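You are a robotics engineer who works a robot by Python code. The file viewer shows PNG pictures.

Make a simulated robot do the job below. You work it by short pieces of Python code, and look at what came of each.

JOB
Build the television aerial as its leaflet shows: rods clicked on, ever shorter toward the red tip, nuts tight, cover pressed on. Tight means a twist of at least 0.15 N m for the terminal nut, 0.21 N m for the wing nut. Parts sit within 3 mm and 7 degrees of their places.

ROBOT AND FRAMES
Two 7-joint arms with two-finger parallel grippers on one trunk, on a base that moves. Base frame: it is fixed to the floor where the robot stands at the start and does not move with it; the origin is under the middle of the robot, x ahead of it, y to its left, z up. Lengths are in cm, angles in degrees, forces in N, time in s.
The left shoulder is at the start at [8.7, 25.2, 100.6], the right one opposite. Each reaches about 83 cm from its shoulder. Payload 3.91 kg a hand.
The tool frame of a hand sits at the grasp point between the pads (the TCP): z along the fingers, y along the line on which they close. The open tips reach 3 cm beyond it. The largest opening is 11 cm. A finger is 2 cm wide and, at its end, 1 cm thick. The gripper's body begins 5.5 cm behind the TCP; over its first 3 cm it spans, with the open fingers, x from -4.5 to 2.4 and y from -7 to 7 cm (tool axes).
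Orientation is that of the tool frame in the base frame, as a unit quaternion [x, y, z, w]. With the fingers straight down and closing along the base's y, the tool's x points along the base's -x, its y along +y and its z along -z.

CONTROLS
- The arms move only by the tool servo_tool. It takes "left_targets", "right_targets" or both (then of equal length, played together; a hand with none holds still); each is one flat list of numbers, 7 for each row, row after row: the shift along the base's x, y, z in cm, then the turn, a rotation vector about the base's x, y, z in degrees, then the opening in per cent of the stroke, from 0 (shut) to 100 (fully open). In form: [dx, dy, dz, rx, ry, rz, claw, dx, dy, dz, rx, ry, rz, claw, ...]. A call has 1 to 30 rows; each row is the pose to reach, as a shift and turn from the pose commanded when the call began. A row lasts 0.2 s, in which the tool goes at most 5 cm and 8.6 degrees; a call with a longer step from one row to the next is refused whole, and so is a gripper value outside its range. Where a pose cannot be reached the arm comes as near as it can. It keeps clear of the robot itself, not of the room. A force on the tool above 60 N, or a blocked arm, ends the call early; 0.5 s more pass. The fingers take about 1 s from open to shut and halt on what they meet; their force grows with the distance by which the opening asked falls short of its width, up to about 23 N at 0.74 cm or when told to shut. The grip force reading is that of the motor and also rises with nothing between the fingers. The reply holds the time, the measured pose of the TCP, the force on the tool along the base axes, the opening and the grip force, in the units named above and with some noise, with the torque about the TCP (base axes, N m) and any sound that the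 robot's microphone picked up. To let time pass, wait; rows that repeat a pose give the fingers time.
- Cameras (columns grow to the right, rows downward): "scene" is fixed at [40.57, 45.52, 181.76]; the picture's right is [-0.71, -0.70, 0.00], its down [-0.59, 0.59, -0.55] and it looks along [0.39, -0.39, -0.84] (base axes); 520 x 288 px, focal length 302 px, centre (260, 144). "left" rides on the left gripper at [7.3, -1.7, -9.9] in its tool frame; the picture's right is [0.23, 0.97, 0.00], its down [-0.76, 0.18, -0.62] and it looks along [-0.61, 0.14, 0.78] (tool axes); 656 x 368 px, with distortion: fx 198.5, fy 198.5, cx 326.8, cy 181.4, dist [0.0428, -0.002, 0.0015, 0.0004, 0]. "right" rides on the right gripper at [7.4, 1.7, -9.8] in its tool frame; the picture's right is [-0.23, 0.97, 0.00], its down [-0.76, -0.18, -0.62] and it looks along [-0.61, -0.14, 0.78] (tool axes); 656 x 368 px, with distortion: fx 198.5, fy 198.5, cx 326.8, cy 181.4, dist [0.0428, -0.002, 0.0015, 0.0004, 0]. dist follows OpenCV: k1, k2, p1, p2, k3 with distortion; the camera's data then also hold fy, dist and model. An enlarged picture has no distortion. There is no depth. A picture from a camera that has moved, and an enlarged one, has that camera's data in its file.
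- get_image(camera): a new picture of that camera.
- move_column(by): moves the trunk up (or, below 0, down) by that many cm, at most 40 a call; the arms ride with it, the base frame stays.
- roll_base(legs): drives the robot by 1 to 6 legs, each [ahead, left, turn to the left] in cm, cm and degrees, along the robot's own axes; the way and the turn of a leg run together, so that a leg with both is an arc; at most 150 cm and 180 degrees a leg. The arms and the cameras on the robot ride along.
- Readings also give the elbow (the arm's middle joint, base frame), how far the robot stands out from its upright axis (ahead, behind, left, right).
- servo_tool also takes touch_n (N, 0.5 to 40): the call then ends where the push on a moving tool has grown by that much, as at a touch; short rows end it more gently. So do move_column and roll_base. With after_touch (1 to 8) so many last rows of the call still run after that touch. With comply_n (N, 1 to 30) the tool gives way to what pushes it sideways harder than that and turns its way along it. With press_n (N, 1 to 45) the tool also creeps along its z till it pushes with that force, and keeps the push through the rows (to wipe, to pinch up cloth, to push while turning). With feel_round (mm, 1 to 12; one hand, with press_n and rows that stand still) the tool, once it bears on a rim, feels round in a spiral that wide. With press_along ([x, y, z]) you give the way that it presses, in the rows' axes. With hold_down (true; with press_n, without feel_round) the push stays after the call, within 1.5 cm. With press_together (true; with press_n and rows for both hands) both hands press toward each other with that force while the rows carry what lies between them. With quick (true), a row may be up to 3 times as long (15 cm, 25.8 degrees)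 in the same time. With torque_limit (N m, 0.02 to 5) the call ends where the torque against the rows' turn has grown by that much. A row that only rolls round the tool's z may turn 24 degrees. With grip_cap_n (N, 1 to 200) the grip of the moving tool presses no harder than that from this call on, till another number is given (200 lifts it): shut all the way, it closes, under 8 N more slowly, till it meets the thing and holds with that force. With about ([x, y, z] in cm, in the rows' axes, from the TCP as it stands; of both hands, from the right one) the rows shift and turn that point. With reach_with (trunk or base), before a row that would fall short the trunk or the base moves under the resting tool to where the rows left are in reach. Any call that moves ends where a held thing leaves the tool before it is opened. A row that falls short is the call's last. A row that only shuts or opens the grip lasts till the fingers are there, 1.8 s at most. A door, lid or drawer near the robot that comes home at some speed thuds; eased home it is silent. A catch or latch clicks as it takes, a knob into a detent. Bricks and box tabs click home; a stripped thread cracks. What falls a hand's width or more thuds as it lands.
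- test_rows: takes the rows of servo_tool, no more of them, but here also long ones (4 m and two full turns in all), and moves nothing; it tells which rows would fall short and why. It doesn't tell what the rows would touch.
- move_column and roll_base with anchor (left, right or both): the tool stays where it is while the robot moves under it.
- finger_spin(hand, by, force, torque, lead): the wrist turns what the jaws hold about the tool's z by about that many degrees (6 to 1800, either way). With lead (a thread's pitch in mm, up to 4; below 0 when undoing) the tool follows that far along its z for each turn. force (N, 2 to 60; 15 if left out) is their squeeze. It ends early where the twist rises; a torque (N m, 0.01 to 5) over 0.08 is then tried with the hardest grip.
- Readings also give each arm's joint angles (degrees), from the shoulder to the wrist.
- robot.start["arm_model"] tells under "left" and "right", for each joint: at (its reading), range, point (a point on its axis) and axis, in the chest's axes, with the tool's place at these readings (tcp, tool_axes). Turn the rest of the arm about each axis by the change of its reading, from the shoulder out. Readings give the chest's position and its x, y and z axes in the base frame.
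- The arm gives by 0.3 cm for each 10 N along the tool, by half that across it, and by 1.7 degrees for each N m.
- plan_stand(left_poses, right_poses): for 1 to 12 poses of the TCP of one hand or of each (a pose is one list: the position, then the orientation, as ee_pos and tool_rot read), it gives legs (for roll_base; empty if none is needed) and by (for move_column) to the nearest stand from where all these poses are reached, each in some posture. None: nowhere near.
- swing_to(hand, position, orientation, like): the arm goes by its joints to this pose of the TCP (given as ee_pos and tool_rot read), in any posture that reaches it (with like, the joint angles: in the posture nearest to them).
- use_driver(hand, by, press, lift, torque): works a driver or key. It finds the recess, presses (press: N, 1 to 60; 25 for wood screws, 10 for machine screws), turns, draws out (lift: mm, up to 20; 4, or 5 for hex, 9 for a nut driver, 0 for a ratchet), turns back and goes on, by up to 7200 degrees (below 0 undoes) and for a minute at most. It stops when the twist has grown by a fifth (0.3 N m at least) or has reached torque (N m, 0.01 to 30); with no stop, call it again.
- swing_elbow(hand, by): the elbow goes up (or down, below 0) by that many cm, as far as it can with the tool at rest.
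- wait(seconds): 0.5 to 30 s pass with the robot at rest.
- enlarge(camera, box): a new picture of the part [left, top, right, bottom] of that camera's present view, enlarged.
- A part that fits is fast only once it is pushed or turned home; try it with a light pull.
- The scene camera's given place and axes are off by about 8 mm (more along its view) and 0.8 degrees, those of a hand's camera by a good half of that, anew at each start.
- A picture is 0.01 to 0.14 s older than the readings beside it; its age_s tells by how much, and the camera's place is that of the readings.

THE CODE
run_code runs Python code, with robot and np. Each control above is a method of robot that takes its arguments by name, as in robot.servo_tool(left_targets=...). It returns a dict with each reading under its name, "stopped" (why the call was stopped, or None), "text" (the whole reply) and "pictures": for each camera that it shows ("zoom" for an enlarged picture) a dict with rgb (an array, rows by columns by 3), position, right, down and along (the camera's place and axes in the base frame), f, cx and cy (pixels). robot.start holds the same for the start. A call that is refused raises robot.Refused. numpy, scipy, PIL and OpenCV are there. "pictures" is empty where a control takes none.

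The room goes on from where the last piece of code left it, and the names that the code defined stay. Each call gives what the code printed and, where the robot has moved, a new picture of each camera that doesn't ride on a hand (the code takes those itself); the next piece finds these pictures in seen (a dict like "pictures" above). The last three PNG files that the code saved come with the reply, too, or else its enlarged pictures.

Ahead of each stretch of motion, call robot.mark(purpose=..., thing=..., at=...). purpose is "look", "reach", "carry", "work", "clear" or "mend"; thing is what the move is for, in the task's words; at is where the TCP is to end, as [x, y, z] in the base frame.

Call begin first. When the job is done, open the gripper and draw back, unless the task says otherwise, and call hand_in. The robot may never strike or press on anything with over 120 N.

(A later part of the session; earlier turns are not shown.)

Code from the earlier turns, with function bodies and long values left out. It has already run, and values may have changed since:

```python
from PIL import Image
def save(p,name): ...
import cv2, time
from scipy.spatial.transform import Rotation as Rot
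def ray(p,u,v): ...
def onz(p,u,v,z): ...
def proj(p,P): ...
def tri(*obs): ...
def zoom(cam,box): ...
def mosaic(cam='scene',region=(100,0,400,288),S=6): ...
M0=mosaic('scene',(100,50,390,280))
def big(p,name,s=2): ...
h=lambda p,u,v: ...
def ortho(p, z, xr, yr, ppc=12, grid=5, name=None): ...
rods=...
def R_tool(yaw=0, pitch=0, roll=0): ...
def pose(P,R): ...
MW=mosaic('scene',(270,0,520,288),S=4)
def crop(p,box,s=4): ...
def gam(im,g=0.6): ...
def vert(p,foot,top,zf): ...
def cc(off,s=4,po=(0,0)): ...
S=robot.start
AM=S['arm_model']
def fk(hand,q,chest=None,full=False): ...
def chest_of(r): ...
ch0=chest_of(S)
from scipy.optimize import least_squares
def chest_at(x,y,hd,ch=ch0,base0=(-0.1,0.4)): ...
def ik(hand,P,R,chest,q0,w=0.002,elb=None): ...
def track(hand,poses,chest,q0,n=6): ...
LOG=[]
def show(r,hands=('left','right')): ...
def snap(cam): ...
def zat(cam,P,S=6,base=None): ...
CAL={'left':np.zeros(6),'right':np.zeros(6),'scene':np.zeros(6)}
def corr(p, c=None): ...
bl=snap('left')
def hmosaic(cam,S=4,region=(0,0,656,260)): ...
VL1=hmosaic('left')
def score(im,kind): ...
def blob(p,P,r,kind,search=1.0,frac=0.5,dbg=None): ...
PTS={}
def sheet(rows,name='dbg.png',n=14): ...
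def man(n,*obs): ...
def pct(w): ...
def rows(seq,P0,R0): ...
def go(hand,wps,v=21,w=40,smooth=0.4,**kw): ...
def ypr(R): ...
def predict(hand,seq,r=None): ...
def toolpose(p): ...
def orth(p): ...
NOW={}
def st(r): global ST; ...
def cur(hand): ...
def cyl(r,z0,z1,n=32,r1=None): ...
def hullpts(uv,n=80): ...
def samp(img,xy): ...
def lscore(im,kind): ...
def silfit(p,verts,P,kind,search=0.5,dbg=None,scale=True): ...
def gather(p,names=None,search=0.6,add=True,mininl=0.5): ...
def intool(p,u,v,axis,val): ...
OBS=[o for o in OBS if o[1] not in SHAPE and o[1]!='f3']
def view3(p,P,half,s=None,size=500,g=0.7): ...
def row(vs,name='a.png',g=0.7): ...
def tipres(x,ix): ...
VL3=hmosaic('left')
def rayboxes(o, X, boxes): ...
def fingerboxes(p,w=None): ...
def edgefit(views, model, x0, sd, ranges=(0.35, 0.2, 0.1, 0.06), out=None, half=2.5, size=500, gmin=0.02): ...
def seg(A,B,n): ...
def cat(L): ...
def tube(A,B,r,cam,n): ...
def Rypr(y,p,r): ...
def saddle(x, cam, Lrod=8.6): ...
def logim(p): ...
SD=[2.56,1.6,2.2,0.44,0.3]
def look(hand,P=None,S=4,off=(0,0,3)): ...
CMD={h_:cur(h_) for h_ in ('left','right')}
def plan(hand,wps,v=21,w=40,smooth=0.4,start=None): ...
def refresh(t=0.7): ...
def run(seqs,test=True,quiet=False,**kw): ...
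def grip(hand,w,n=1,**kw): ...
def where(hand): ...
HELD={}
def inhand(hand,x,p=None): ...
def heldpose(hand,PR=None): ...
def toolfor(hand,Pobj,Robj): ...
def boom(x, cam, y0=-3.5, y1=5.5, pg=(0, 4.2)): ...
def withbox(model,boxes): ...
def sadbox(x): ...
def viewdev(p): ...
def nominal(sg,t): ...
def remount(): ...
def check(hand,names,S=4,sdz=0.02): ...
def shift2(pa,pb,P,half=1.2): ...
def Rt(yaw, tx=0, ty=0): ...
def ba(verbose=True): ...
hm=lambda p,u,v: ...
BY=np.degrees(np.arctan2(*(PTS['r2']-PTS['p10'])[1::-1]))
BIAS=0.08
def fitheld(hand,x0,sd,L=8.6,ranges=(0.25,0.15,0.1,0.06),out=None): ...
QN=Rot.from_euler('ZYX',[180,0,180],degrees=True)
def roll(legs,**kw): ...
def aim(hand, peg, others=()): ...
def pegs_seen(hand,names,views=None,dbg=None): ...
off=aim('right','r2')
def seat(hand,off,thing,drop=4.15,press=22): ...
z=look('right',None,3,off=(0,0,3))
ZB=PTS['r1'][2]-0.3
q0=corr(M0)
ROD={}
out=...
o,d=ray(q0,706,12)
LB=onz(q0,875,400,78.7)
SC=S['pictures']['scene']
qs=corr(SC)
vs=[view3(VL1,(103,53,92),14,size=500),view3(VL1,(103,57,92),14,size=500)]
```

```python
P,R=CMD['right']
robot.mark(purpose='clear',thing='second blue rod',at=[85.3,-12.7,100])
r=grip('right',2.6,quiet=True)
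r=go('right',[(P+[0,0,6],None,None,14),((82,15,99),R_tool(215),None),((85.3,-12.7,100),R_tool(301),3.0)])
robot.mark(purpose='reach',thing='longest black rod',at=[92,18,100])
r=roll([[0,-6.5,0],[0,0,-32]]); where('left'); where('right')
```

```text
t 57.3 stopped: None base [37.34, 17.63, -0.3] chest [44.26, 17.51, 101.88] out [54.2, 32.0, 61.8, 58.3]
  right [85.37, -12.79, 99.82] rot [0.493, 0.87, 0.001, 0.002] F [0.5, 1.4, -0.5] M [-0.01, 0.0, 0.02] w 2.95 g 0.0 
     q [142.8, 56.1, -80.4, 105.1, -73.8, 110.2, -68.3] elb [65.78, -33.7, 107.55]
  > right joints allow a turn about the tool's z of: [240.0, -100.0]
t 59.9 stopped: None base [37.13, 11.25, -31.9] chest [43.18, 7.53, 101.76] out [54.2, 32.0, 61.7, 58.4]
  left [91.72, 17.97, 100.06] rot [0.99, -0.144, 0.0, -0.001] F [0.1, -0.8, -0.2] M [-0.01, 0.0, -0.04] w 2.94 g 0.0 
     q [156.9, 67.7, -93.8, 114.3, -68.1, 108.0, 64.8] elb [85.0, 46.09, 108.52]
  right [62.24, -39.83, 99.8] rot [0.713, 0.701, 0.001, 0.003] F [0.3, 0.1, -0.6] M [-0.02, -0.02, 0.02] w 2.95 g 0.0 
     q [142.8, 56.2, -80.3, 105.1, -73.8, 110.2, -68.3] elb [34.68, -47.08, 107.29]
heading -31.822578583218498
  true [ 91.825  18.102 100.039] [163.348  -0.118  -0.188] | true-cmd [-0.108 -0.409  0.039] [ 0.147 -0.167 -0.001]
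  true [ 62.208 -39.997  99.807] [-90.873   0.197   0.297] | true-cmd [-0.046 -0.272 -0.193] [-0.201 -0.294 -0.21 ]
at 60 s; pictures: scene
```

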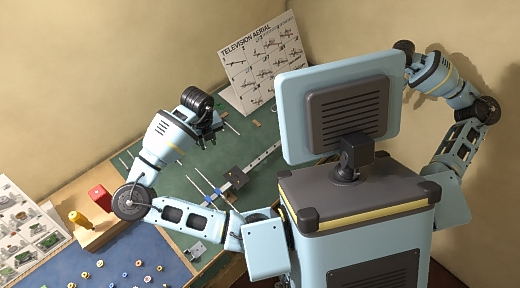

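```python
def est(hand):
    P,R=cur(hand); return (P+np.array(ST[hand+'_ee_pos']))/2,Rot.concatenate([R,Rot.from_quat(ST[hand+'_tool_rot'])]).mean()
def trim(hand,g=0.4):
    P,R=est(hand); P0,R0=CMD[hand]; CMD[hand]=(P0+g*(P-P0),Rot.from_rotvec(g*(R*R0.inv()).as_rotvec())*R0)
for h_ in CMD: trim(h_,1.0)
def near(a,ref): return a+180*np.round((ref-a)/180)
def sight(hand,k,R=None):
    x0,L=ROD[k]; x0=x0.copy(); x0[3]=near(x0[3],ypr(cur(hand)[1])[0]); z=look(hand,x0[:3]-[0,0,0.7],4); out=[]
    x,e=edgefit([z],lambda x,c:saddle(x,c,min(L,14)),[*x0,*SD],[.3,.3,0,2,0,0,0,0,0,0,0],out=out,size=373,ranges=(0.5,0.3,0.2,0.1,0.06))
    Pp,Rp=toolpose(z); Pc,Rc=CMD[hand]
    # saddle's place in the commanded frame
    X=Pc+Rc.apply(Rp.inv().apply(x[:3]-Pp)-[BIAS,0,0]); yaw=x[3]+np.degrees((Rc*Rp.inv()).as_rotvec()[2])
    print(k,'fit',x[:4],'known',x0[:4],'-> aim',X,round(yaw,2)); Image.fromarray(np.hstack([gam(z['rgb'],0.8)]+[cv2.resize(out[0],(z['rgb'].shape[0],)*2)])).save('s.png')
    return X,yaw
x0,L=ROD['H']
robot.mark(purpose='reach',thing='longest black rod',at=[x0[0],x0[1],82.55])
r=go('left',[((104,3,93),R_tool(175),2.8),((x0[0],x0[1],87),R_tool(179.1),2.8,14)]); where('left'); trim('left')
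X,yaw=sight('left','H')
VL5=hmosaic('left'); VL5['w']=ST['left_width']; Image.fromarray(VL5['rgb']).resize((1640,650),Image.LANCZOS).save('a.png')
```

```text
t 62.2 stopped: None base [37.13, 11.25, -31.9] chest [43.25, 7.4, 101.6] out [73.5, 32.0, 48.0, 58.3]
  left [107.59, 0.03, 86.84] rot [1.0, -0.007, -0.002, 0.001] F [0.6, 0.5, -0.6] M [0.02, -0.01, 0.0] w 2.81 g 0.1 
     q [136.9, 32.9, -101.3, 64.7, -79.0, 89.6, 61.9] elb [91.19, 26.02, 105.8]
  > left joints allow a turn about the tool's z of: [230.0, -110.0]
  true [107.594  -0.01   86.932] [179.134   0.237   0.065] | true-cmd [ 0.162  0.001 -0.068] [-0.062  0.238  0.034]
H fit [107.609  -0.016  80.9   179.054] known [107.432  -0.011  80.9   179.078] -> aim [107.447  -0.004  80.922] 179.05
at 62 s; pictures: scene, s.png, a.png
```

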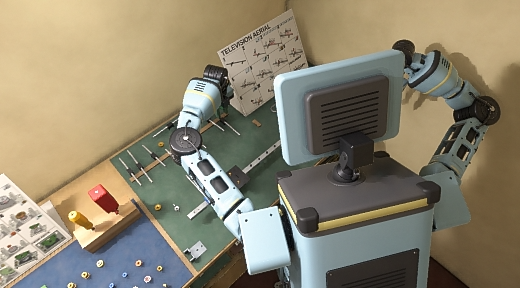

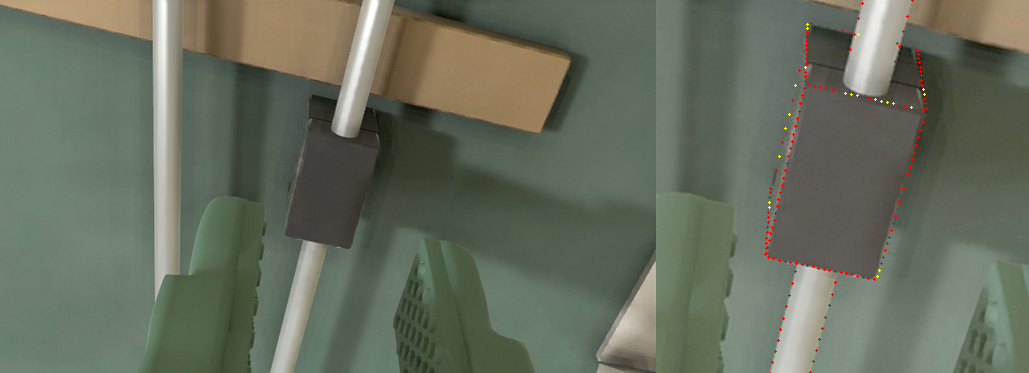

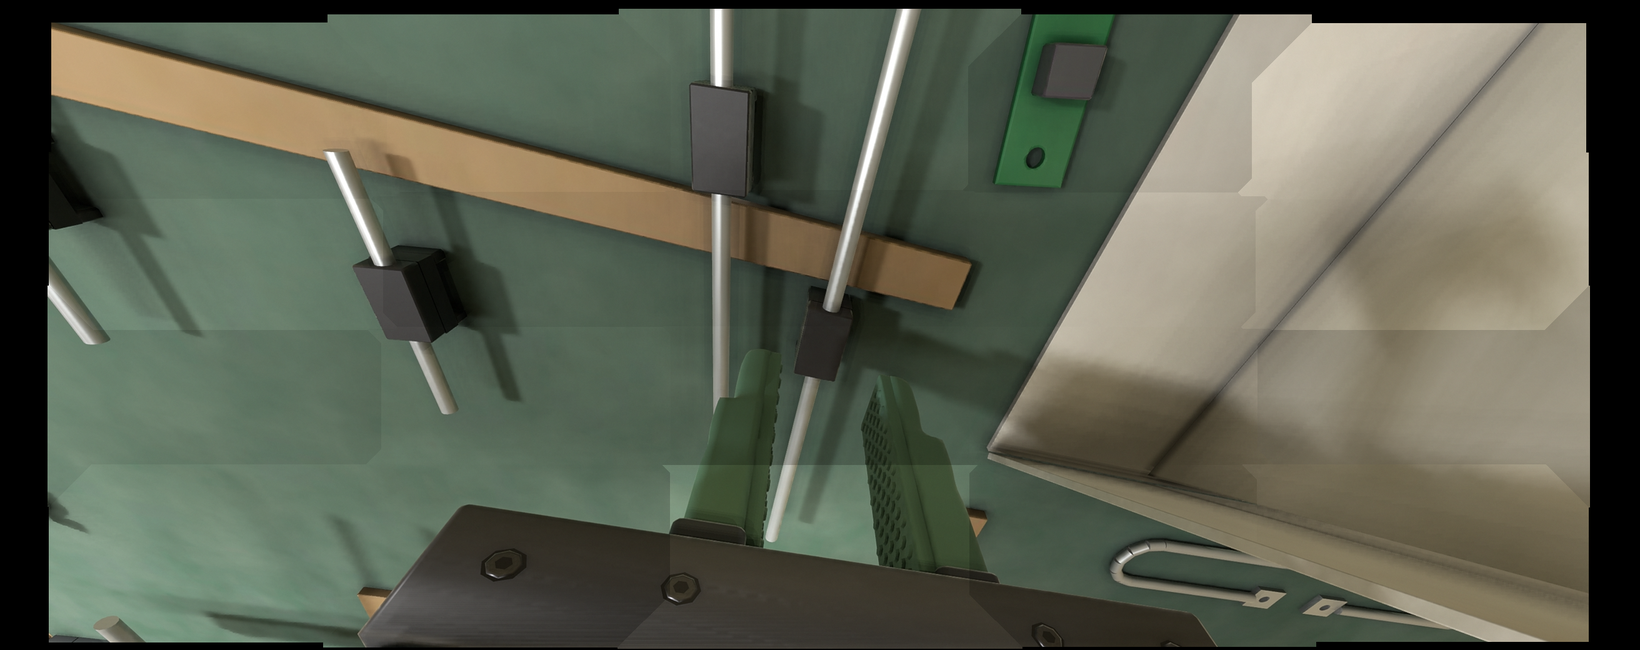

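```python
def take(hand):
    r=grip(hand,0,quiet=True); w=r[hand+'_width']; print('width',w,'F',r[hand+'_ft_force'])
    assert 1.4<w<1.72,w
    z,xs=fitheld(hand,np.r_[cur(hand)[0]+cur(hand)[1].apply([BIAS,0,1.65]),(cur(hand)[1]*QN).as_euler('ZYX',degrees=True)],[.2,.1,0.001,0.5,0.2,0.3],ranges=(0.3,0.2,0.1,0.06))
    t,Q=inhand(hand,xs,z); zt=(est(hand)[0][2]+CMD[hand][0][2])/2-80.9
    # the view ray trades depth for length: put the known depth in
    t[0]+=-(zt-t[2])*0.63; HELD[hand]=(np.array([t[0]-BIAS,0,zt]),QN); print('held',HELD[hand][0]); return z
def hover(hand,peg,h_=5.0): return toolfor(hand,[*PTS[peg][:2],ZB+1.7+h_],Rypr(BY+90,0,0))
r=go('left',[((*X[:2],84.2),R_tool(yaw),None,10),((*X[:2],82.55),None,None,6)],quiet=True); trim('left')
z=take('left')
Ph,Rh=hover('left','p1'); robot.mark(purpose='carry',thing='longest black rod',at=list(Ph-[0,0,5]))
r=go('left',[((*X[:2],87),None,None,14),((101,2,94),None,None),(Ph,Rh,None)]); trim('left')
off=aim('left','p1',['p2'])
```

```text
width 1.52 F [-0.3, 0.1, 0.8]
held [-0.007  0.     1.598]
t 66.8 stopped: None base [37.13, 11.25, -31.9] chest [43.11, 7.49, 101.71] out [54.2, 32.0, 57.0, 58.4]
  left [80.83, 9.05, 93.87] rot [1.0, -0.01, 0.002, 0.0] F [0.1, 0.4, 0.1] M [0.0, 0.0, 0.01] w 1.52 g 23.2 
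     q [152.2, 54.2, -94.8, 130.9, -67.3, 92.5, 107.2] elb [87.95, 39.18, 110.21]
  > left joints allow a turn about the tool's z of: [280.0, -70.0]
in hand [0.066 0.012 1.603] pegs {'p1': array([-0.109, -0.001,  0.   ]), 'p2': array([-0.106, -0.013,  0.   ])}
offset [-0.076 -0.188]  by command [ 0.028 -0.068]
at 67 s; pictures: scene, a.png
```

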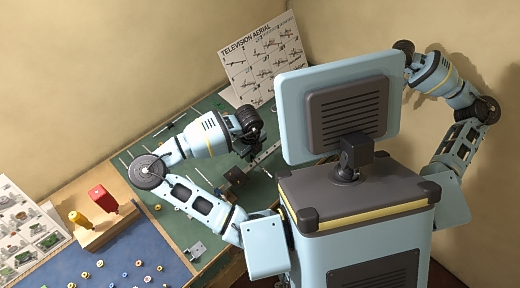

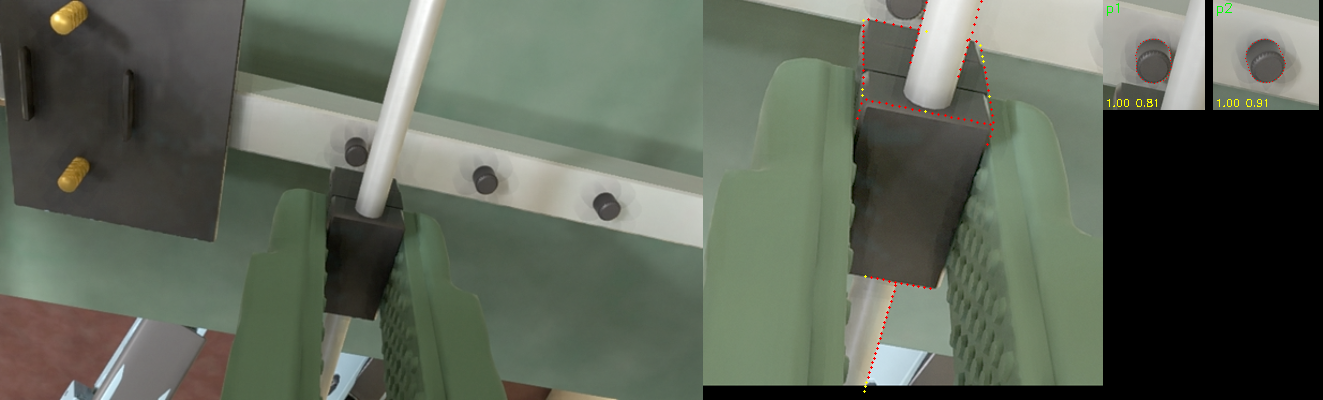

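```python
r=seat('left',off,'longest black rod')
z=look('left',None,3,off=(0,0,3)); big(z,'a.png',1)
```

```text
t 73.5 stopped: stopped in row 2 (left hand): it sank and bears again, or is held from two sides; the commanded pose is now the measured one base [37.13, 11.25, -31.9] chest [43.08, 7.51, 101.69] out [54.2, 32.0, 57.3, 58.3]
  left [80.88, 8.94, 88.58] rot [1.0, -0.011, -0.003, 0.001] F [-1.1, 1.8, -0.6] M [0.03, -0.01, 0.04] w 1.52 g 22.7 
     q [145.1, 54.7, -97.2, 133.9, -75.6, 88.4, 108.9] elb [88.71, 38.9, 107.57]
  > left joints allow a turn about the tool's z of: [280.0, -60.0]
  > the left tool went since the first touch: [0.1, 0.2, -0.69]
  > heard: snap
  > stopped in row 2 (left hand): it sank and bears again, or is held from two sides; the commanded pose is now the measured one
saddle top [ 80.973   8.899  86.844 178.753  -0.119   0.204] seat 87.08148125655157
at 74 s; pictures: scene, a.png
```

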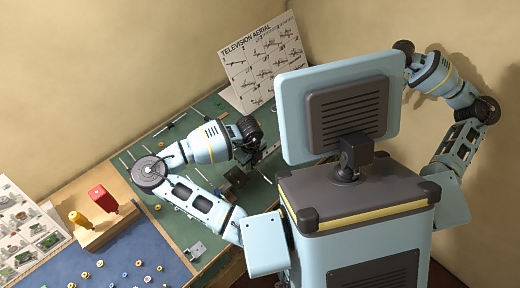

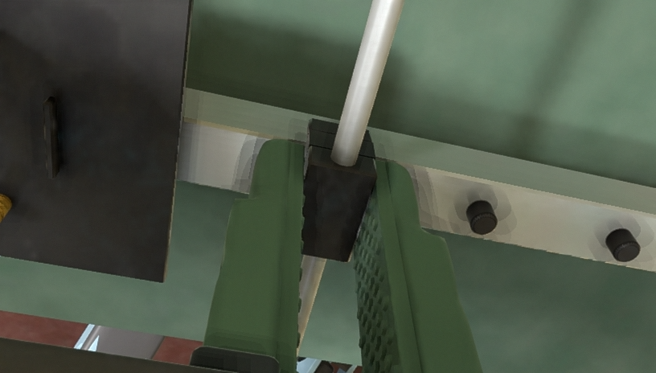

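```python
def reseat(hand,peg):
    P,R=toolfor(hand,[*PTS[peg][:2],ZB+1.7],Rypr(BY+90,0,0)); Pe,Re=est(hand); print('est-seated',Pe-P)
    CMD[hand]=(np.r_[P[:2],Pe[2]],Re)
def fetch(hand,k,thing,via=(),yaw0=180,w=2.75,release=True,prev=None):
    P,R=CMD[hand]; x0,L=ROD[k]; yaw=near(x0[3],yaw0); wps=[]
    if release:
        robot.mark(purpose='clear',thing=prev,at=list(P+[0,0,4])); grip(hand,w,quiet=True); wps=[(P+[0,0,4.5],None,None,14)]
    robot.mark(purpose='reach',thing=thing,at=[*x0[:2],82.55])
    r=go(hand,wps+list(via)+[((*x0[:2],89),R_tool(yaw),w),((*x0[:2],84.5),None,None,12),((*x0[:2],82.55),None,None,6)],quiet=True)
    print('elbow',r[hand+'_elbow'],'F',r[hand+'_ft_force'],'est-cmd',est(hand)[0]-CMD[hand][0])
    return take(hand)
def bring(hand,peg,thing,via=(),h_=0.95,zc=93.5):
    P,R=CMD[hand]; Ph,Rh=hover(hand,peg,h_); robot.mark(purpose='carry',thing=thing,at=list(Ph-[0,0,h_]))
    d=Ph-P; d[2]=0; d/=np.linalg.norm(d)
    r=go(hand,[(P+[0,0,4.5],None,None,14)]+(list(via) or [(np.r_[(P+d*5)[:2],zc],None,None)])+[(np.r_[Ph[:2],zc],Rh,None),(Ph+[0,0,1.5],None,None,10),(Ph,None,None,5)],quiet=True)
    print('elbow',r[hand+'_elbow'],'F',r[hand+'_ft_force'],'w',r[hand+'_width'],'est-cmd',est(hand)[0]-CMD[hand][0])
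def aim(hand,peg,others):
    out=[];dbg=[]; z,xs=fitheld(hand,heldpose(hand)+np.r_[cur(hand)[1].apply([BIAS,0,0]),0,0,0],[.1,.1,0.001,0.5,0.2,0.3],ranges=(0.2,0.1,0.06),out=out)
    t,Q=inhand(hand,xs,z); seen_=pegs_seen(hand,others,dbg=dbg); print('in hand',t-[BIAS,0,0],'pegs',seen_)
    dv=np.mean(list(seen_.values()),0) if seen_ else np.zeros(3)
    c=xs[:3]-cur(hand)[1].apply([BIAS,0,0])+Rypr(*xs[3:6]).apply([0,0,-1.7]); off=(PTS[peg]+dv-c)[:2]; print('offset',off,'yaw',xs[3])
    im=np.zeros((400,110*max(len(dbg),1),3),np.uint8)
    if dbg: im[:110]=np.hstack(dbg)
    w=look(hand,None,3,off=(0,0,4)); w=cv2.resize(gam(w['rgb'],0.8),(703,400))
    Image.fromarray(np.hstack([w]+out+[im])).save('a.png'); return off
reseat('left','p1')
z=fetch('left','G','second black rod',via=[((100,6,93.5),None,None)],prev='longest black rod')
bring('left','p2','second black rod')
off=aim('left','p2',['p3','p4'])
```

```text
est-seated [-0.02   0.016 -0.168]
elbow [91.02, 26.09, 102.58] F [0.8, 0.2, 0.2] est-cmd [0.037 0.063 0.069]
width 1.54 F [-0.3, 0.3, -0.4]
held [0.009 0.    1.679]
elbow [89.92, 34.45, 108.71] F [-0.5, -0.4, -0.1] w 1.54 est-cmd [ 0.087 -0.001 -0.089]
in hand [0.016 0.001 1.679] pegs {'p3': array([0.135, 0.015, 0.   ]), 'p4': array([0.138, 0.054, 0.   ])}
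offset [-0.017  0.008] yaw 178.6641384951039
at 81 s; pictures: scene, a.png
```

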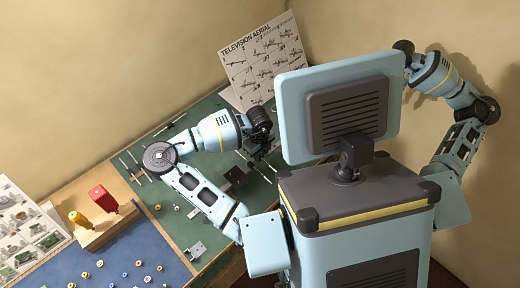

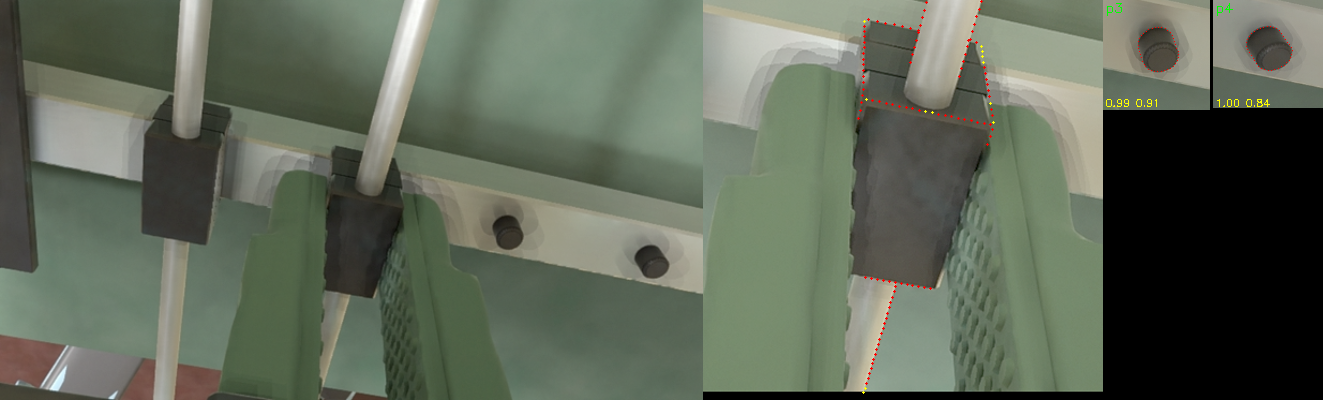

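```python
def press(hand,off,thing,peg,force=20):
    P,R=CMD[hand]; robot.mark(purpose='work',thing=thing,at=list(P+np.r_[off,-0.95]))
    if np.linalg.norm(off)>0.06: run({hand:[(P+np.r_[off,-0.15],R,0)]},test=False,quiet=True)
    r=run({hand:[(CMD[hand][0],R,0)]*2},test=False,press_n=force,feel_round=3)
    print('saddle top',heldpose(hand,est(hand))[:4],'seat',ZB+1.7)
    assert 'snap' in r['text'],'no snap'
    reseat(hand,peg); return r
r=press('left',off,'second black rod','p2')
x0=ROD['B'][0]
for k in 'BA':
    x0=ROD[k][0]; seq=plan('left',[(CMD['left'][0]+[0,0,4.5],None,None,14),((100,28,93.5),None,None),((*x0[:2],89),R_tool(x0[3]),2.7),((*x0[:2],82.55),None,None,6)])
    for q,e,pts in predict('left',seq)[8::3]: print(k,np.round(q),pts[3],pts[5])
```

```text
t 90.2 stopped: stopped in row 2 (left hand): it sank and bears again, or is held from two sides; the commanded pose is now the measured one base [37.13, 11.25, -31.9] chest [43.08, 7.51, 101.68] out [54.1, 32.0, 54.1, 58.3]
  left [80.68, 4.79, 88.6] rot [1.0, -0.011, 0.0, 0.002] F [-1.2, 2.3, 0.4] M [0.01, 0.01, 0.02] w 1.54 g 23.2 
     q [142.9, 46.9, -95.5, 128.4, -76.1, 88.2, 111.3] elb [89.76, 34.29, 107.93]
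  > left joints allow a turn about the tool's z of: [280.0, -60.0]
  > the left tool went since the first touch: [-0.09, -0.01, -0.69]
  > heard: snap
  > stopped in row 2 (left hand): it sank and bears again, or is held from two sides; the commanded pose is now the measured one
saddle top [ 80.765   4.832  86.984 178.713] seat 87.08148125655157
est-seated [-0.09   0.025 -0.097]
B [147.  78. -94. 111. -79. 105.  65.] [ 82.439  50.302 104.053] [ 97.016  24.426 112.45 ]
B [145.  79. -96.  91. -86. 103.  42.] [ 82.171  50.697 103.338] [105.748  32.131 110.549]
B [141.  73. -98.  68. -88.  97.  23.] [ 84.373  48.06  103.331] [113.029  37.299 107.282]
B [ 137.   74. -100.   68.  -88.   92.   23.] [ 84.326  48.227 102.438] [113.203  37.422 103.846]
B [ 134.   74. -101.   69.  -87.   89.   23.] [ 84.316  48.287 101.865] [113.203  37.422 101.554]
A [147.  79. -94. 110. -80. 105.  63.] [ 82.208  50.578 103.909] [ 97.774  25.332 112.447]
A [145.  80. -96.  89. -87. 103.  39.] [ 81.677  51.245 103.112] [106.262  34.092 110.456]
A [141.  75. -98.  64. -89.  98.  19.] [ 83.845  48.757 103.24 ] [113.418  41.003 107.472]
A [ 137.   75. -100.   63.  -88.   93.   18.] [ 83.847  48.853 102.345] [113.732  41.306 103.931]
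A [ 135.   75. -101.   64.  -87.   89.   18.] [ 83.824  48.925 101.758] [113.732  41.306 101.554]
at 90 s; pictures: scene
```

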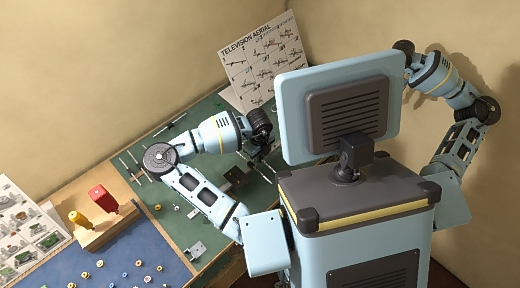

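```python
off=aim('left','p2',['p3','p4'])
for n in ('p1','r1'):
    z=look('left',PTS[n]+[0,0,1],6); o=[]; xr,e=edgefit([z],lambda x,c:saddle(x,c,8),[*PTS[n][:2],ZB+1.7,178.8,0,0,*SD],[.3,.3,0,3,0,0,0,0,0,0,0],ranges=(0.3,0.2,0.1,0.06),out=o); print(n,'seated',xr[:2]-PTS[n][:2],xr[3])
z=look('left',None,6,off=(0,0,2.6)); Image.fromarray(gam(z['rgb'],0.6)).resize((1312,746),Image.LANCZOS).save('b.png')
print([ (L['time_s']) for L in LOG[-6:]])
```

```text
in hand [0.015 0.004 1.679] pegs {'p3': array([-0.04 ,  0.038,  0.   ]), 'p4': array([-0.034,  0.037,  0.   ])}
offset [-0.014 -0.029] yaw 178.6517608252768
p1 seated [0.087 0.024] 178.77819283687253
r1 seated [0.002 0.029] 179.34783012078293
[73.5, 74.1, 77.6, 78.1, 81.4, 90.2]
at 90 s; pictures: a.png, b.png
```

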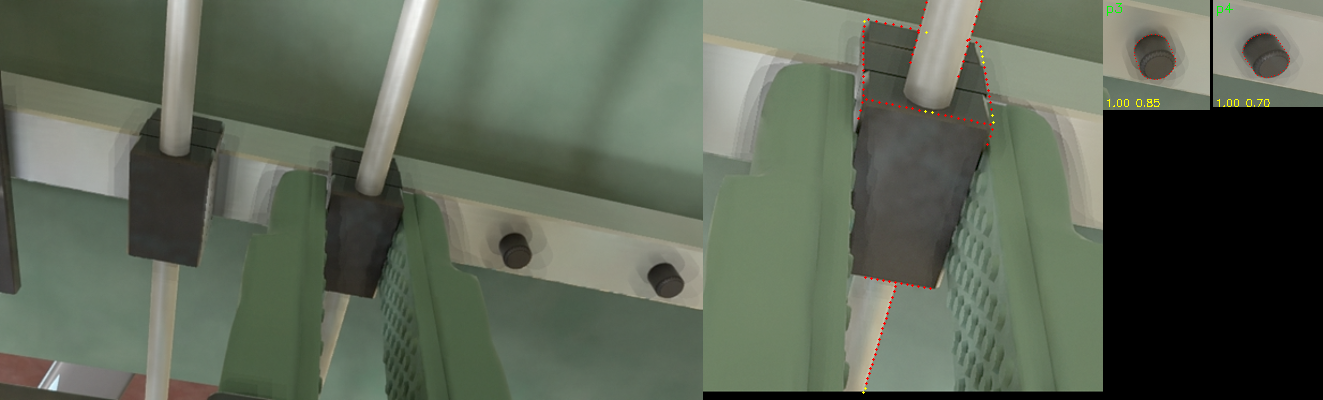

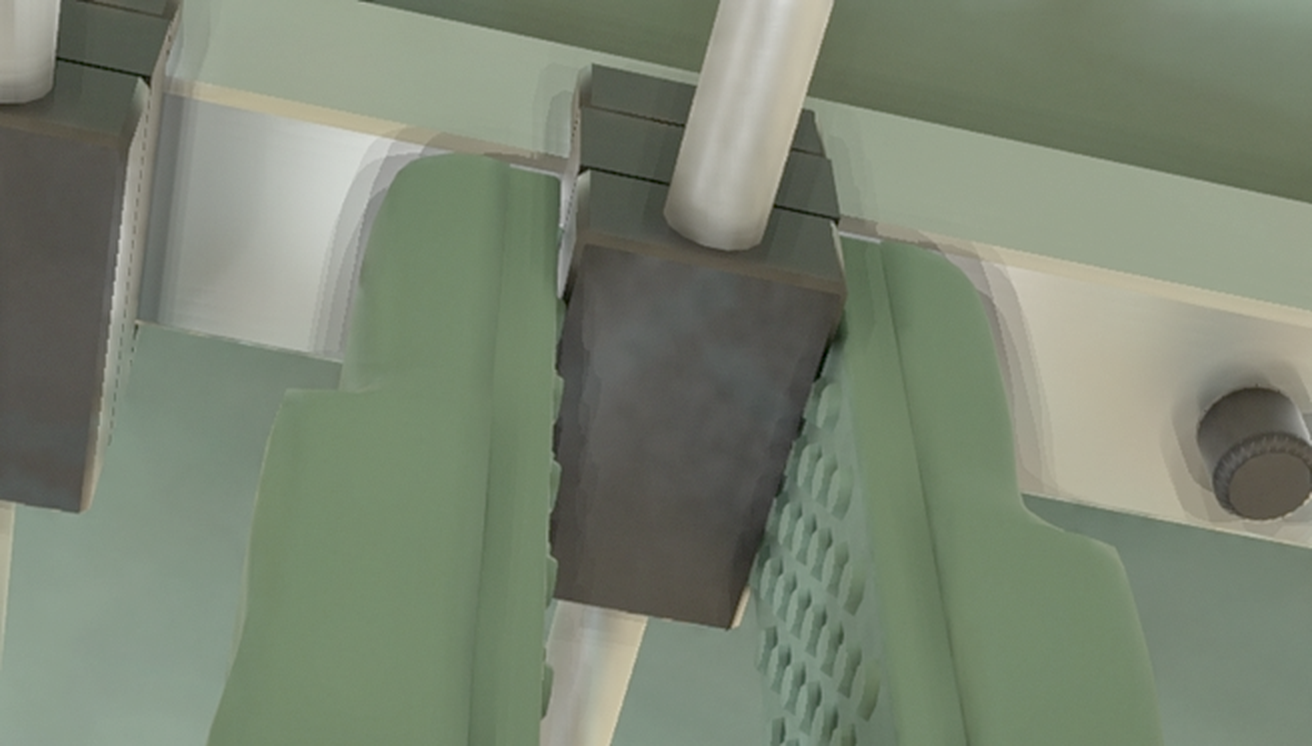

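```python
def ik_elbow(hand,P,R,q0,ez,ch=None):
    ch=ch or chest_of(ST); lo,hi=np.array(AM[hand]['range']).T; q0=np.clip(np.array(q0,float),lo+.01,hi-.01)
    def f(q):
        p,Rm,pts=fk(hand,q,ch,True); return np.r_[p-P,np.degrees((Rot.from_matrix(Rm)*R.inv()).as_rotvec())*0.5,0.1*(pts[3][2]-ez)]
    s=least_squares(f,q0,bounds=(lo,hi)); return s.x,np.linalg.norm(s.fun[:6]),fk(hand,s.x,ch,True)[2]
def segbox(A,B,lo,hi):
    t=np.linspace(0,1,60)[:,None]; X=A+(B-A)*t; return np.linalg.norm(X-np.clip(X,lo,hi),axis=1).min()
RED=(np.array([97.2,50.1,78]),np.array([102,55,101.8]))
print('driver top corners',[onz(qs,u/3,v/3,101.3) for u,v in [(263,577),(300,550),(318,570),(283,600)]])
for k in 'BA':
    x0=ROD[k][0]
    for ez in (102,106,109,112,114):
        q,e,pts=ik_elbow('left',np.r_[x0[:2],82.55],R_tool(x0[3]),[134,74,-101,69,-87,89,23],ez); print(k,ez,np.round(q),round(e,2),pts[3],'gap',round(segbox(pts[3],pts[5],*RED)-6.5,1))
for ez in (110,115,120,123):
    q,e,pts=ik_elbow('left',CMD['left'][0]+[0,0,4.5],CMD['left'][1],ST['left_joint angles'],ez); print('now',ez,np.round(q),round(e,2),pts[3])
```

```text
driver top corners [array([101.247,  54.553, 101.3  ]), array([101.366,  50.592, 101.3  ]), array([ 98.18,  50.43, 101.3 ]), array([ 97.705,  54.358, 101.3  ])]
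B 102 [ 135.   74. -102.   69.  -87.   89.   23.] 0.0 [ 84.315  48.279 102.   ] gap -0.3
B 106 [ 159.   70. -137.   69.  -74.   80.   22.] 0.0 [ 84.372  47.501 106.   ] gap 0.7
B 109 [ 164.   67. -147.   69.  -69.   77.   20.] 0.01 [ 84.449  46.892 107.537] gap 1.3
B 112 [ 164.   67. -147.   69.  -69.   77.   20.] 0.02 [ 84.457  46.878 107.544] gap 1.4
B 114 [ 164.   67. -147.   69.  -69.   77.   20.] 0.03 [ 84.462  46.868 107.549] gap 1.4
A 102 [ 136.   75. -103.   64.  -86.   89.   18.] 0.0 [ 83.822  48.91  102.   ] gap -2.0
A 106 [ 161.   71. -141.   64.  -72.   80.   16.] 0.0 [ 83.948  48.069 106.   ] gap -1.0
A 109 [ 164.   69. -147.   64.  -69.   78.   16.] 0.01 [ 84.017  47.728 106.836] gap -0.7
A 112 [ 164.   69. -147.   64.  -69.   78.   16.] 0.03 [ 84.027  47.713 106.844] gap -0.6
A 114 [ 164.   69. -147.   64.  -69.   78.   16.] 0.04 [ 84.033  47.704 106.848] gap -0.6
now 110 [148.  46. -93. 125. -70.  92. 110.] 0.0 [ 89.129  34.541 110.   ]
now 115 [ 162.   45. -109.  125.  -65.   82.  105.] 0.0 [ 87.057  34.986 115.   ]
now 120 [ 170.   42. -118.  125.  -61.   76.  102.] 0.01 [ 85.333  34.819 118.128]
now 123 [ 170.   42. -118.  125.  -61.   76.  102.] 0.03 [ 85.332  34.795 118.139]
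at 90 s; pictures: none, as the robot has not moved
```

```python
MW['cam']='scene'; qw=corr(MW); _,_,pts=fk('left',S['left_joint angles'],ch0,True); Wc=pts[5]; axd=(pts[4]-pts[5])/np.linalg.norm(pts[4]-pts[5])
def prof(u,v):
    o,d=ray(qw,u,v); A=np.c_[axd,-d]; s,t=np.linalg.lstsq(A,o-Wc,rcond=None)[0]; return round(s,1),round(np.linalg.norm(Wc+axd*s-o-d*t),1)
print([prof(*q) for q in [(392,660),(370,700),(285,745),(245,835),(224,900),(226,950),(207,975),(182,995),(148,1130)]])
print([prof(*q) for q in [(598,640),(590,700),(520,815),(533,865),(460,965),(400,1020),(358,1040),(350,1100)]])
def armgap(pts,box):
    W=pts[5]; a=(pts[4]-W)/np.linalg.norm(pts[4]-W); g=1e9
    e1=np.cross(a,[0,0,1]);e1/=np.linalg.norm(e1);e2=np.cross(a,e1); th=np.linspace(0,2*np.pi,36)[:,None]
    for s in np.arange(-3,30,0.5):
        r=np.interp(s,[-3,5,6,14,18,19,30],[5,5.2,6.5,6.3,5.4,4.2,4.5]); X=W+a*s+r*(e1*np.cos(th)+e2*np.sin(th))
        g=min(g,np.linalg.norm(X-np.clip(X,*box),axis=1).min())
    return round(g,1)
RED=(np.array([97.5,50.3,78]),np.array([102,55,101.8]))
for k in 'BA':
    x0=ROD[k][0]
    for ro in (0,-6,-10,-13):
        R=R_tool(x0[3],0,ro); G=np.r_[x0[:2],80.2]+R.apply([0,0,-2.35]); L=[]
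        for ez in (99,102,105):
            q,e,pts=ik_elbow('left',G,R,[134,74,-101,69,-87,89,23],ez); L.append(armgap(pts,RED))
        print(k,ro,pts[5],L)
```

```text
[(np.float64(2.8), np.float64(3.7)), (np.float64(5.0), np.float64(3.6)), (np.float64(8.9), np.float64(5.9)), (np.float64(13.6), np.float64(5.4)), (np.float64(16.7), np.float64(4.7)), (np.float64(18.6), np.float64(3.5)), (np.float64(20.1), np.float64(3.7)), (np.float64(21.5), np.float64(4.2)), (np.float64(27.5), np.float64(2.5))]
[(np.float64(-2.5), np.float64(3.6)), (np.float64(0.2), np.float64(4.5)), (np.float64(6.3), np.float64(4.4)), (np.float64(8.0), np.float64(5.8)), (np.float64(13.5), np.float64(5.3)), (np.float64(17.0), np.float64(4.3)), (np.float64(18.7), np.float64(3.3)), (np.float64(21.1), np.float64(4.2))]
B 0 [113.203  37.422 101.554] [np.float64(0.2), np.float64(0.2), np.float64(0.6)]
B -6 [113.079  35.193 101.436] [np.float64(1.3), np.float64(1.3), np.float64(2.1)]
B -10 [112.997  33.719 101.228] [np.float64(1.9), np.float64(1.9), np.float64(2.7)]
B -13 [112.936  32.625 101.005] [np.float64(2.3), np.float64(2.3), np.float64(3.1)]
A 0 [113.732  41.306 101.554] [np.float64(0.0), np.float64(0.0), np.float64(0.0)]
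A -6 [113.664  39.075 101.436] [np.float64(0.0), np.float64(0.0), np.float64(0.0)]
A -10 [113.619  37.599 101.228] [np.float64(0.2), np.float64(0.2), np.float64(0.7)]
A -13 [113.585  36.504 101.005] [np.float64(0.9), np.float64(0.9), np.float64(1.4)]
at 90 s; pictures: none, as the robot has not moved
```

```python
def armgap(pts,box):
    W=pts[5]; a=(pts[4]-W)/np.linalg.norm(pts[4]-W); g=1e9
    e1=np.cross(a,[0,0,1]);e1/=np.linalg.norm(e1);e2=np.cross(a,e1); th=np.linspace(0,2*np.pi,36)[:,None]
    for s in np.arange(-4,33,0.5):
        r=np.interp(s,[-4,0,5,7,9,13.5,17,18.7,21,26,28,33],[4.5,5.5,5,6.2,6.2,5.7,4.8,3.8,4.5,4.5,6.7,6.7]); X=W+a*s+r*(e1*np.cos(th)+e2*np.sin(th))
        g=min(g,np.linalg.norm(X-np.clip(X,*box),axis=1).min())
    return round(float(g),1)
def fetch(hand,k,thing,via=(),yaw0=180,w=2.75,release=True,prev=None,roll_=0,stop=False,dry=False):
    P,R=CMD[hand]; x0,L=ROD[k]; yaw=near(x0[3],yaw0); wps=[(P+[0,0,4.5],None,None,14)] if release else []
    Rg=R_tool(yaw,0,roll_); ax=Rg.apply([0,0,-1]); G=np.r_[x0[:2],80.2]+ax*2.35
    wps=wps+list(via)+[(G+ax*6.5,Rg,w),(G+ax*2.6,None,None,12)]+([] if stop else [(G,None,None,6)])
    if dry: return predict(hand,plan(hand,wps))
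    if release:
        robot.mark(purpose='clear',thing=prev,at=list(P+[0,0,4])); grip(hand,w,quiet=True)
    robot.mark(purpose='reach',thing=thing,at=list(G))
    r=go(hand,wps,quiet=True)
    print('elbow',r[hand+'_elbow'],'F',r[hand+'_ft_force'],'est-cmd',est(hand)[0]-CMD[hand][0])
    if stop: return G
    return take(hand)
def take(hand):
    r=grip(hand,0,quiet=True); w=r[hand+'_width']; print('width',w,'F',r[hand+'_ft_force'])
    out=[]; Pc,Rc=cur(hand); Pm,Rm=CMD[hand]; ax=Rm.apply([0,0,-1]); zt=((est(hand)[0][2]+Pm[2])/2-80.2)/ax[2]-0.7
    z,xs=fitheld(hand,np.r_[Pc+Rc.apply([BIAS,0,zt]),(Rc*QN).as_euler('ZYX',degrees=True)],[.2,.1,0.001,0.5,0.2,0.3 if ax[2]>0.999 else 5],ranges=(0.3,0.2,0.1,0.06),out=out)
    t,Q=inhand(hand,xs,z); HELD[hand]=(np.array([t[0]-BIAS,0,zt]),QN); print('held',t-[BIAS,0,0],'roll in hand',(QN.inv()*Q).as_euler('ZYX',degrees=True))
    Image.fromarray(np.hstack([cv2.resize(gam(z['rgb'],0.7),(703,400))]+out)).save('t.png')
    assert 1.4<w<1.64,w
    return z
viaB=[((99,24,93.5),R_tool(178,0,-5),None)]
print([armgap(p,RED) for q,e,p in fetch('left','B','',via=viaB,roll_=-8,dry=True)])
z=fetch('left','B','third black rod',via=viaB,roll_=-8,prev='second black rod')
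print('gap now',armgap(fk('left',ST['left_joint angles'],chest_of(ST),True)[2],RED))
```

```text
[15.8, 15.9, 14.8, 12.0, 8.7, 5.9, 4.3, 4.4, 4.5, 4.4, 4.6, 4.5, 3.5, 2.8, 2.1, 1.7, 1.5, 1.5, 1.4]
elbow [84.84, 47.34, 101.83] F [0.2, 0.4, 0.1] est-cmd [-0.027  0.05  -0.07 ]
width 1.55 F [0.7, -0.1, 0.4]
held [0.011 0.008 1.626] roll in hand [-0.06  -0.358 -0.152]
gap now 1.3
at 95 s; pictures: scene, t.png
```

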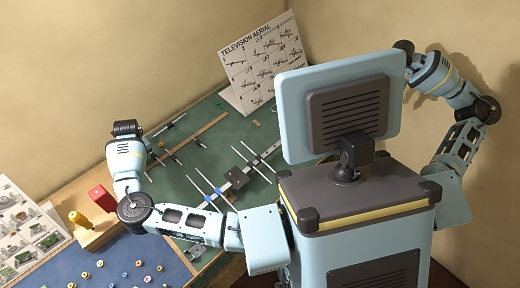

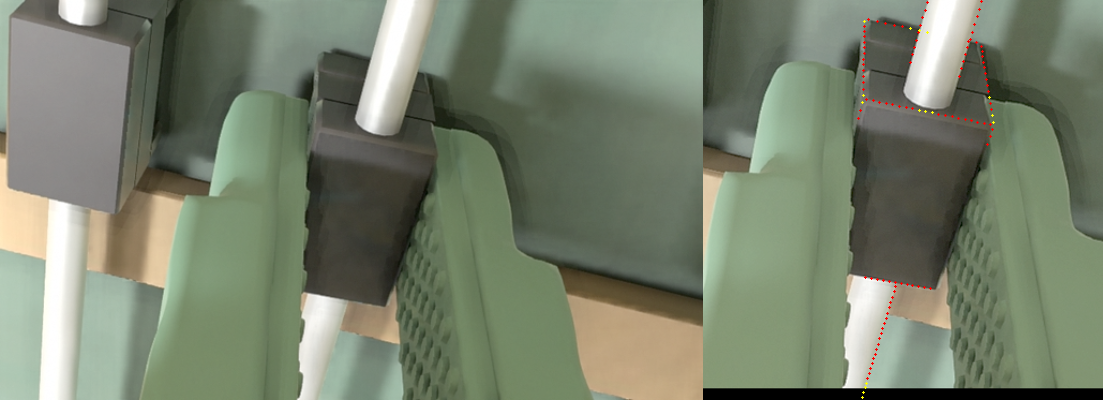

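```python
zs=zoom('scene',[70,130,190,230]); zs['cam']='scene'; big(zs,'a.png',2)
_,_,pts=fk('left',ST['left_joint angles'],chest_of(ST),True); print(pts[3],pts[5]); print(proj(corr(zs),np.array([pts[3],pts[5],[98,50.4,101.3],[101.4,50.6,101.3]]))*2)
```

```text
[ 84.911  47.482 101.88 ] [112.929  34.548 101.379]
[[573.455 480.519]
 [501.78   -1.285]
 [384.053 347.515]
 [346.655 306.85 ]]
at 95 s; pictures: a.png
```

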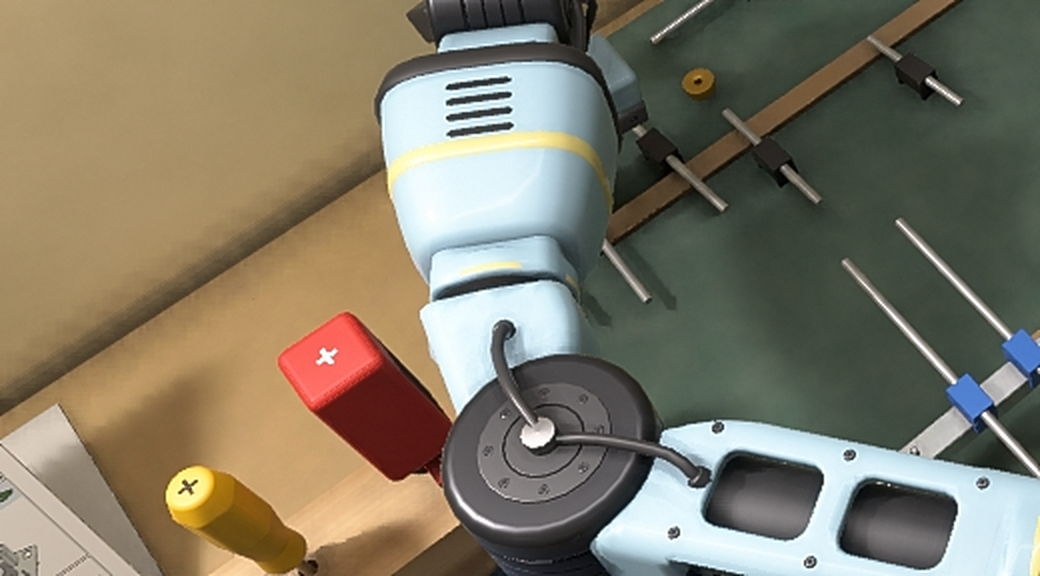

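```python
def bring(hand,peg,thing,via=(),h_=0.95,zc=93.5,dry=False):
    P,R=CMD[hand]; Ph,Rh=hover(hand,peg,h_)
    d=Ph-P; d[2]=0; d/=np.linalg.norm(d); up=R.apply([0,0,-4.5])
    wps=[(P+up,None,None,14)]+(list(via) or [(np.r_[(P+up+d*5)[:2],zc],None,None)])+[(np.r_[Ph[:2],zc],Rh,None),(Ph+[0,0,1.5],None,None,10),(Ph,None,None,5)]
    if dry: return predict(hand,plan(hand,wps))
    robot.mark(purpose='carry',thing=thing,at=list(Ph-[0,0,h_]))
    r=go(hand,wps,quiet=True)
    print('elbow',r[hand+'_elbow'],'F',r[hand+'_ft_force'],'w',r[hand+'_width'],'est-cmd',est(hand)[0]-CMD[hand][0])
v=[((110,30,93.5),None,None)]
print([armgap(p,RED) for q,e,p in bring('left','p3','',via=v,dry=True)])
bring('left','p3','third black rod',via=v)
off=aim('left','p3',['p4','p5'])
```

```text
[1.4, 1.7, 2.6, 3.8, 3.4, 3.3, 3.6, 3.6, 3.5, 4.7, 7.1, 10.1, 13.4, 16.6, 19.1, 20.0, 19.9, 19.8, 19.8]
elbow [90.25, 29.88, 108.32] F [0.0, -0.3, -0.3] w 1.54 est-cmd [ 0.097  0.019 -0.156]
in hand [0.012 0.012 1.627] pegs {'p4': array([0.075, 0.064, 0.   ]), 'p5': array([0.083, 0.11 , 0.   ])}
offset [-0.053  0.078] yaw 178.5800439738257
at 100 s; pictures: scene, a.png
```

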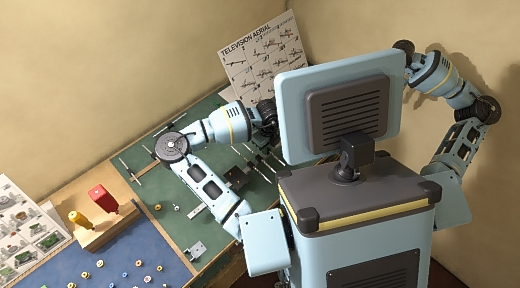

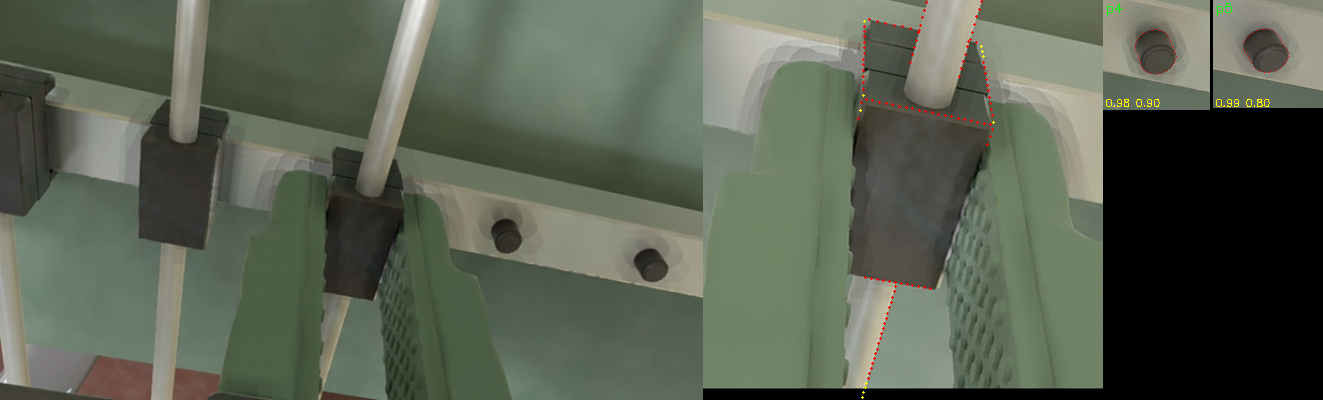

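```python
def localize(hand,obs,extra=None):
    # correction (camera axes) of this pose's pictures from known points, with the readings as a prior
    p=obs[0][0] if obs else NOW[hand]; A=orth(p); Pc,Rc=toolpose(p); Pr=np.array(ST[hand+'_ee_pos']); Pm=CMD[hand][0]
    def tcp(d):
        q=corr(p,CAL[hand]+d); q0_=corr(p); D=orth(q)@orth(q0_).T; return q['position']+D@(Pc-q0_['position'])
    def f(d):
        res=[]
        for pp,n,u,v in obs:
            q=corr(pp,CAL[hand]+d); dist=(PTS[n]-q['position'])@q['along']; res+=list((proj(q,PTS[n])-[u,v])*dist/q['f']/0.015)
        T=tcp(d); res+=list((T-Pc)/0.09)+list((T-Pr)/0.09)+[(T[2]-Pm[2])/0.1]+list(d[3:]/0.17)
        return np.array(res)
    s=least_squares(f,np.zeros(6),loss='soft_l1',f_scale=2); d=s.x
    q=corr(p,CAL[hand]+d); D=orth(q)@orth(corr(p)).T
    return d,tcp(d),Rot.from_matrix(D)*Rc,np.abs(s.fun[:2*len(obs)]).max()*0.015 if obs else 0
def pegobs(hand,names,dbg=None):
    obs=[]
    for n in names:
        zz=look(hand,PTS[n],6); got,d=gather(zz,[n],0.5,add=False,mininl=0.6); obs+=got
        if dbg is not None: dbg+=d
    return obs
def aim(hand,peg,others):
    out=[];dbg=[]; z,xs=fitheld(hand,heldpose(hand)+np.r_[cur(hand)[1].apply([BIAS,0,0]),0,0,0],[.1,.1,0.001,0.5,0.2,0.3],ranges=(0.2,0.1,0.06),out=out)
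    t,Q=inhand(hand,xs,z); obs=pegobs(hand,others,dbg); OBS.extend(obs); d,P,R,e=localize(hand,obs)
    c=P+R.apply(t-[BIAS,0,0])+(R*Q).apply([0,0,-1.7]); off=(PTS[peg]-c)[:2]
    print('in hand',t-[BIAS,0,0],'pegs',len(obs),'res',round(e,3),'true-cmd',P-CMD[hand][0],'offset',off,'gap',round(c[2]-ZB,2),'yaw',round(ypr(R)[0],2))
    im=np.zeros((400,110,3),np.uint8)
    for i,t_ in enumerate(dbg[:3]): im[110*i:110*i+110]=t_
    w=look(hand,None,3,off=(0,0,4)); w=cv2.resize(gam(w['rgb'],0.8),(703,400))
    Image.fromarray(np.hstack([w]+out+[im])).save('a.png'); return off,c[2]-ZB
off,gap=aim('left','p3',['p4','p5','p6'])
def push(hand,off,gap,thing,peg,force=19):
    P,R=CMD[hand]; P1=P+np.r_[off,0]; robot.mark(purpose='work',thing=thing,at=list(P1-[0,0,gap]))
    zs=[gap-0.75,gap-0.6,gap-0.4,gap-0.15,gap+0.1,gap+0.35,gap+0.6,gap+0.8]
    r=run({hand:[(P1-[0,0,max(dz,0.05)],R,0) for dz in zs]},test=False,touch_n=force)
    top=heldpose(hand,est(hand))[2]; print('saddle top',round(top,2),'seat',round(ZB+1.7,2))
    if 'snap' not in r['text']:
        r=run({hand:[(CMD[hand][0],R,0)]*2},test=False,press_n=22,feel_round=3,press_along=[0,0,-1]); print('saddle top',heldpose(hand,est(hand))[2])
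        assert 'snap' in r['text'],'no snap'
    reseat(hand,peg); return r
r=push('left',off,gap,'third black rod','p3')
```

```text
in hand [0.013 0.012 1.627] pegs 3 res 0.004 true-cmd [ 0.12  -0.    -0.079] offset [-0.122  0.008] gap 0.87 yaw 178.58
t 101.3 stopped: None base [37.13, 11.25, -31.9] chest [43.2, 7.5, 102.1] out [54.1, 32.0, 50.4, 58.4]
  left [80.66, 0.69, 88.66] rot [1.0, -0.012, 0.002, -0.001] F [0.0, 1.9, 13.3] M [0.09, 0.03, -0.01] w 1.54 g 22.6 
     q [140.6, 39.3, -94.6, 122.3, -77.4, 88.3, 112.7] elb [90.66, 30.08, 107.93]
  > left joints allow a turn about the tool's z of: [280.0, -60.0]
  > heard: snap
saddle top 87.0 seat 87.08
est-seated [-0.081 -0.    -0.086]
at 101 s; pictures: scene, a.png
```

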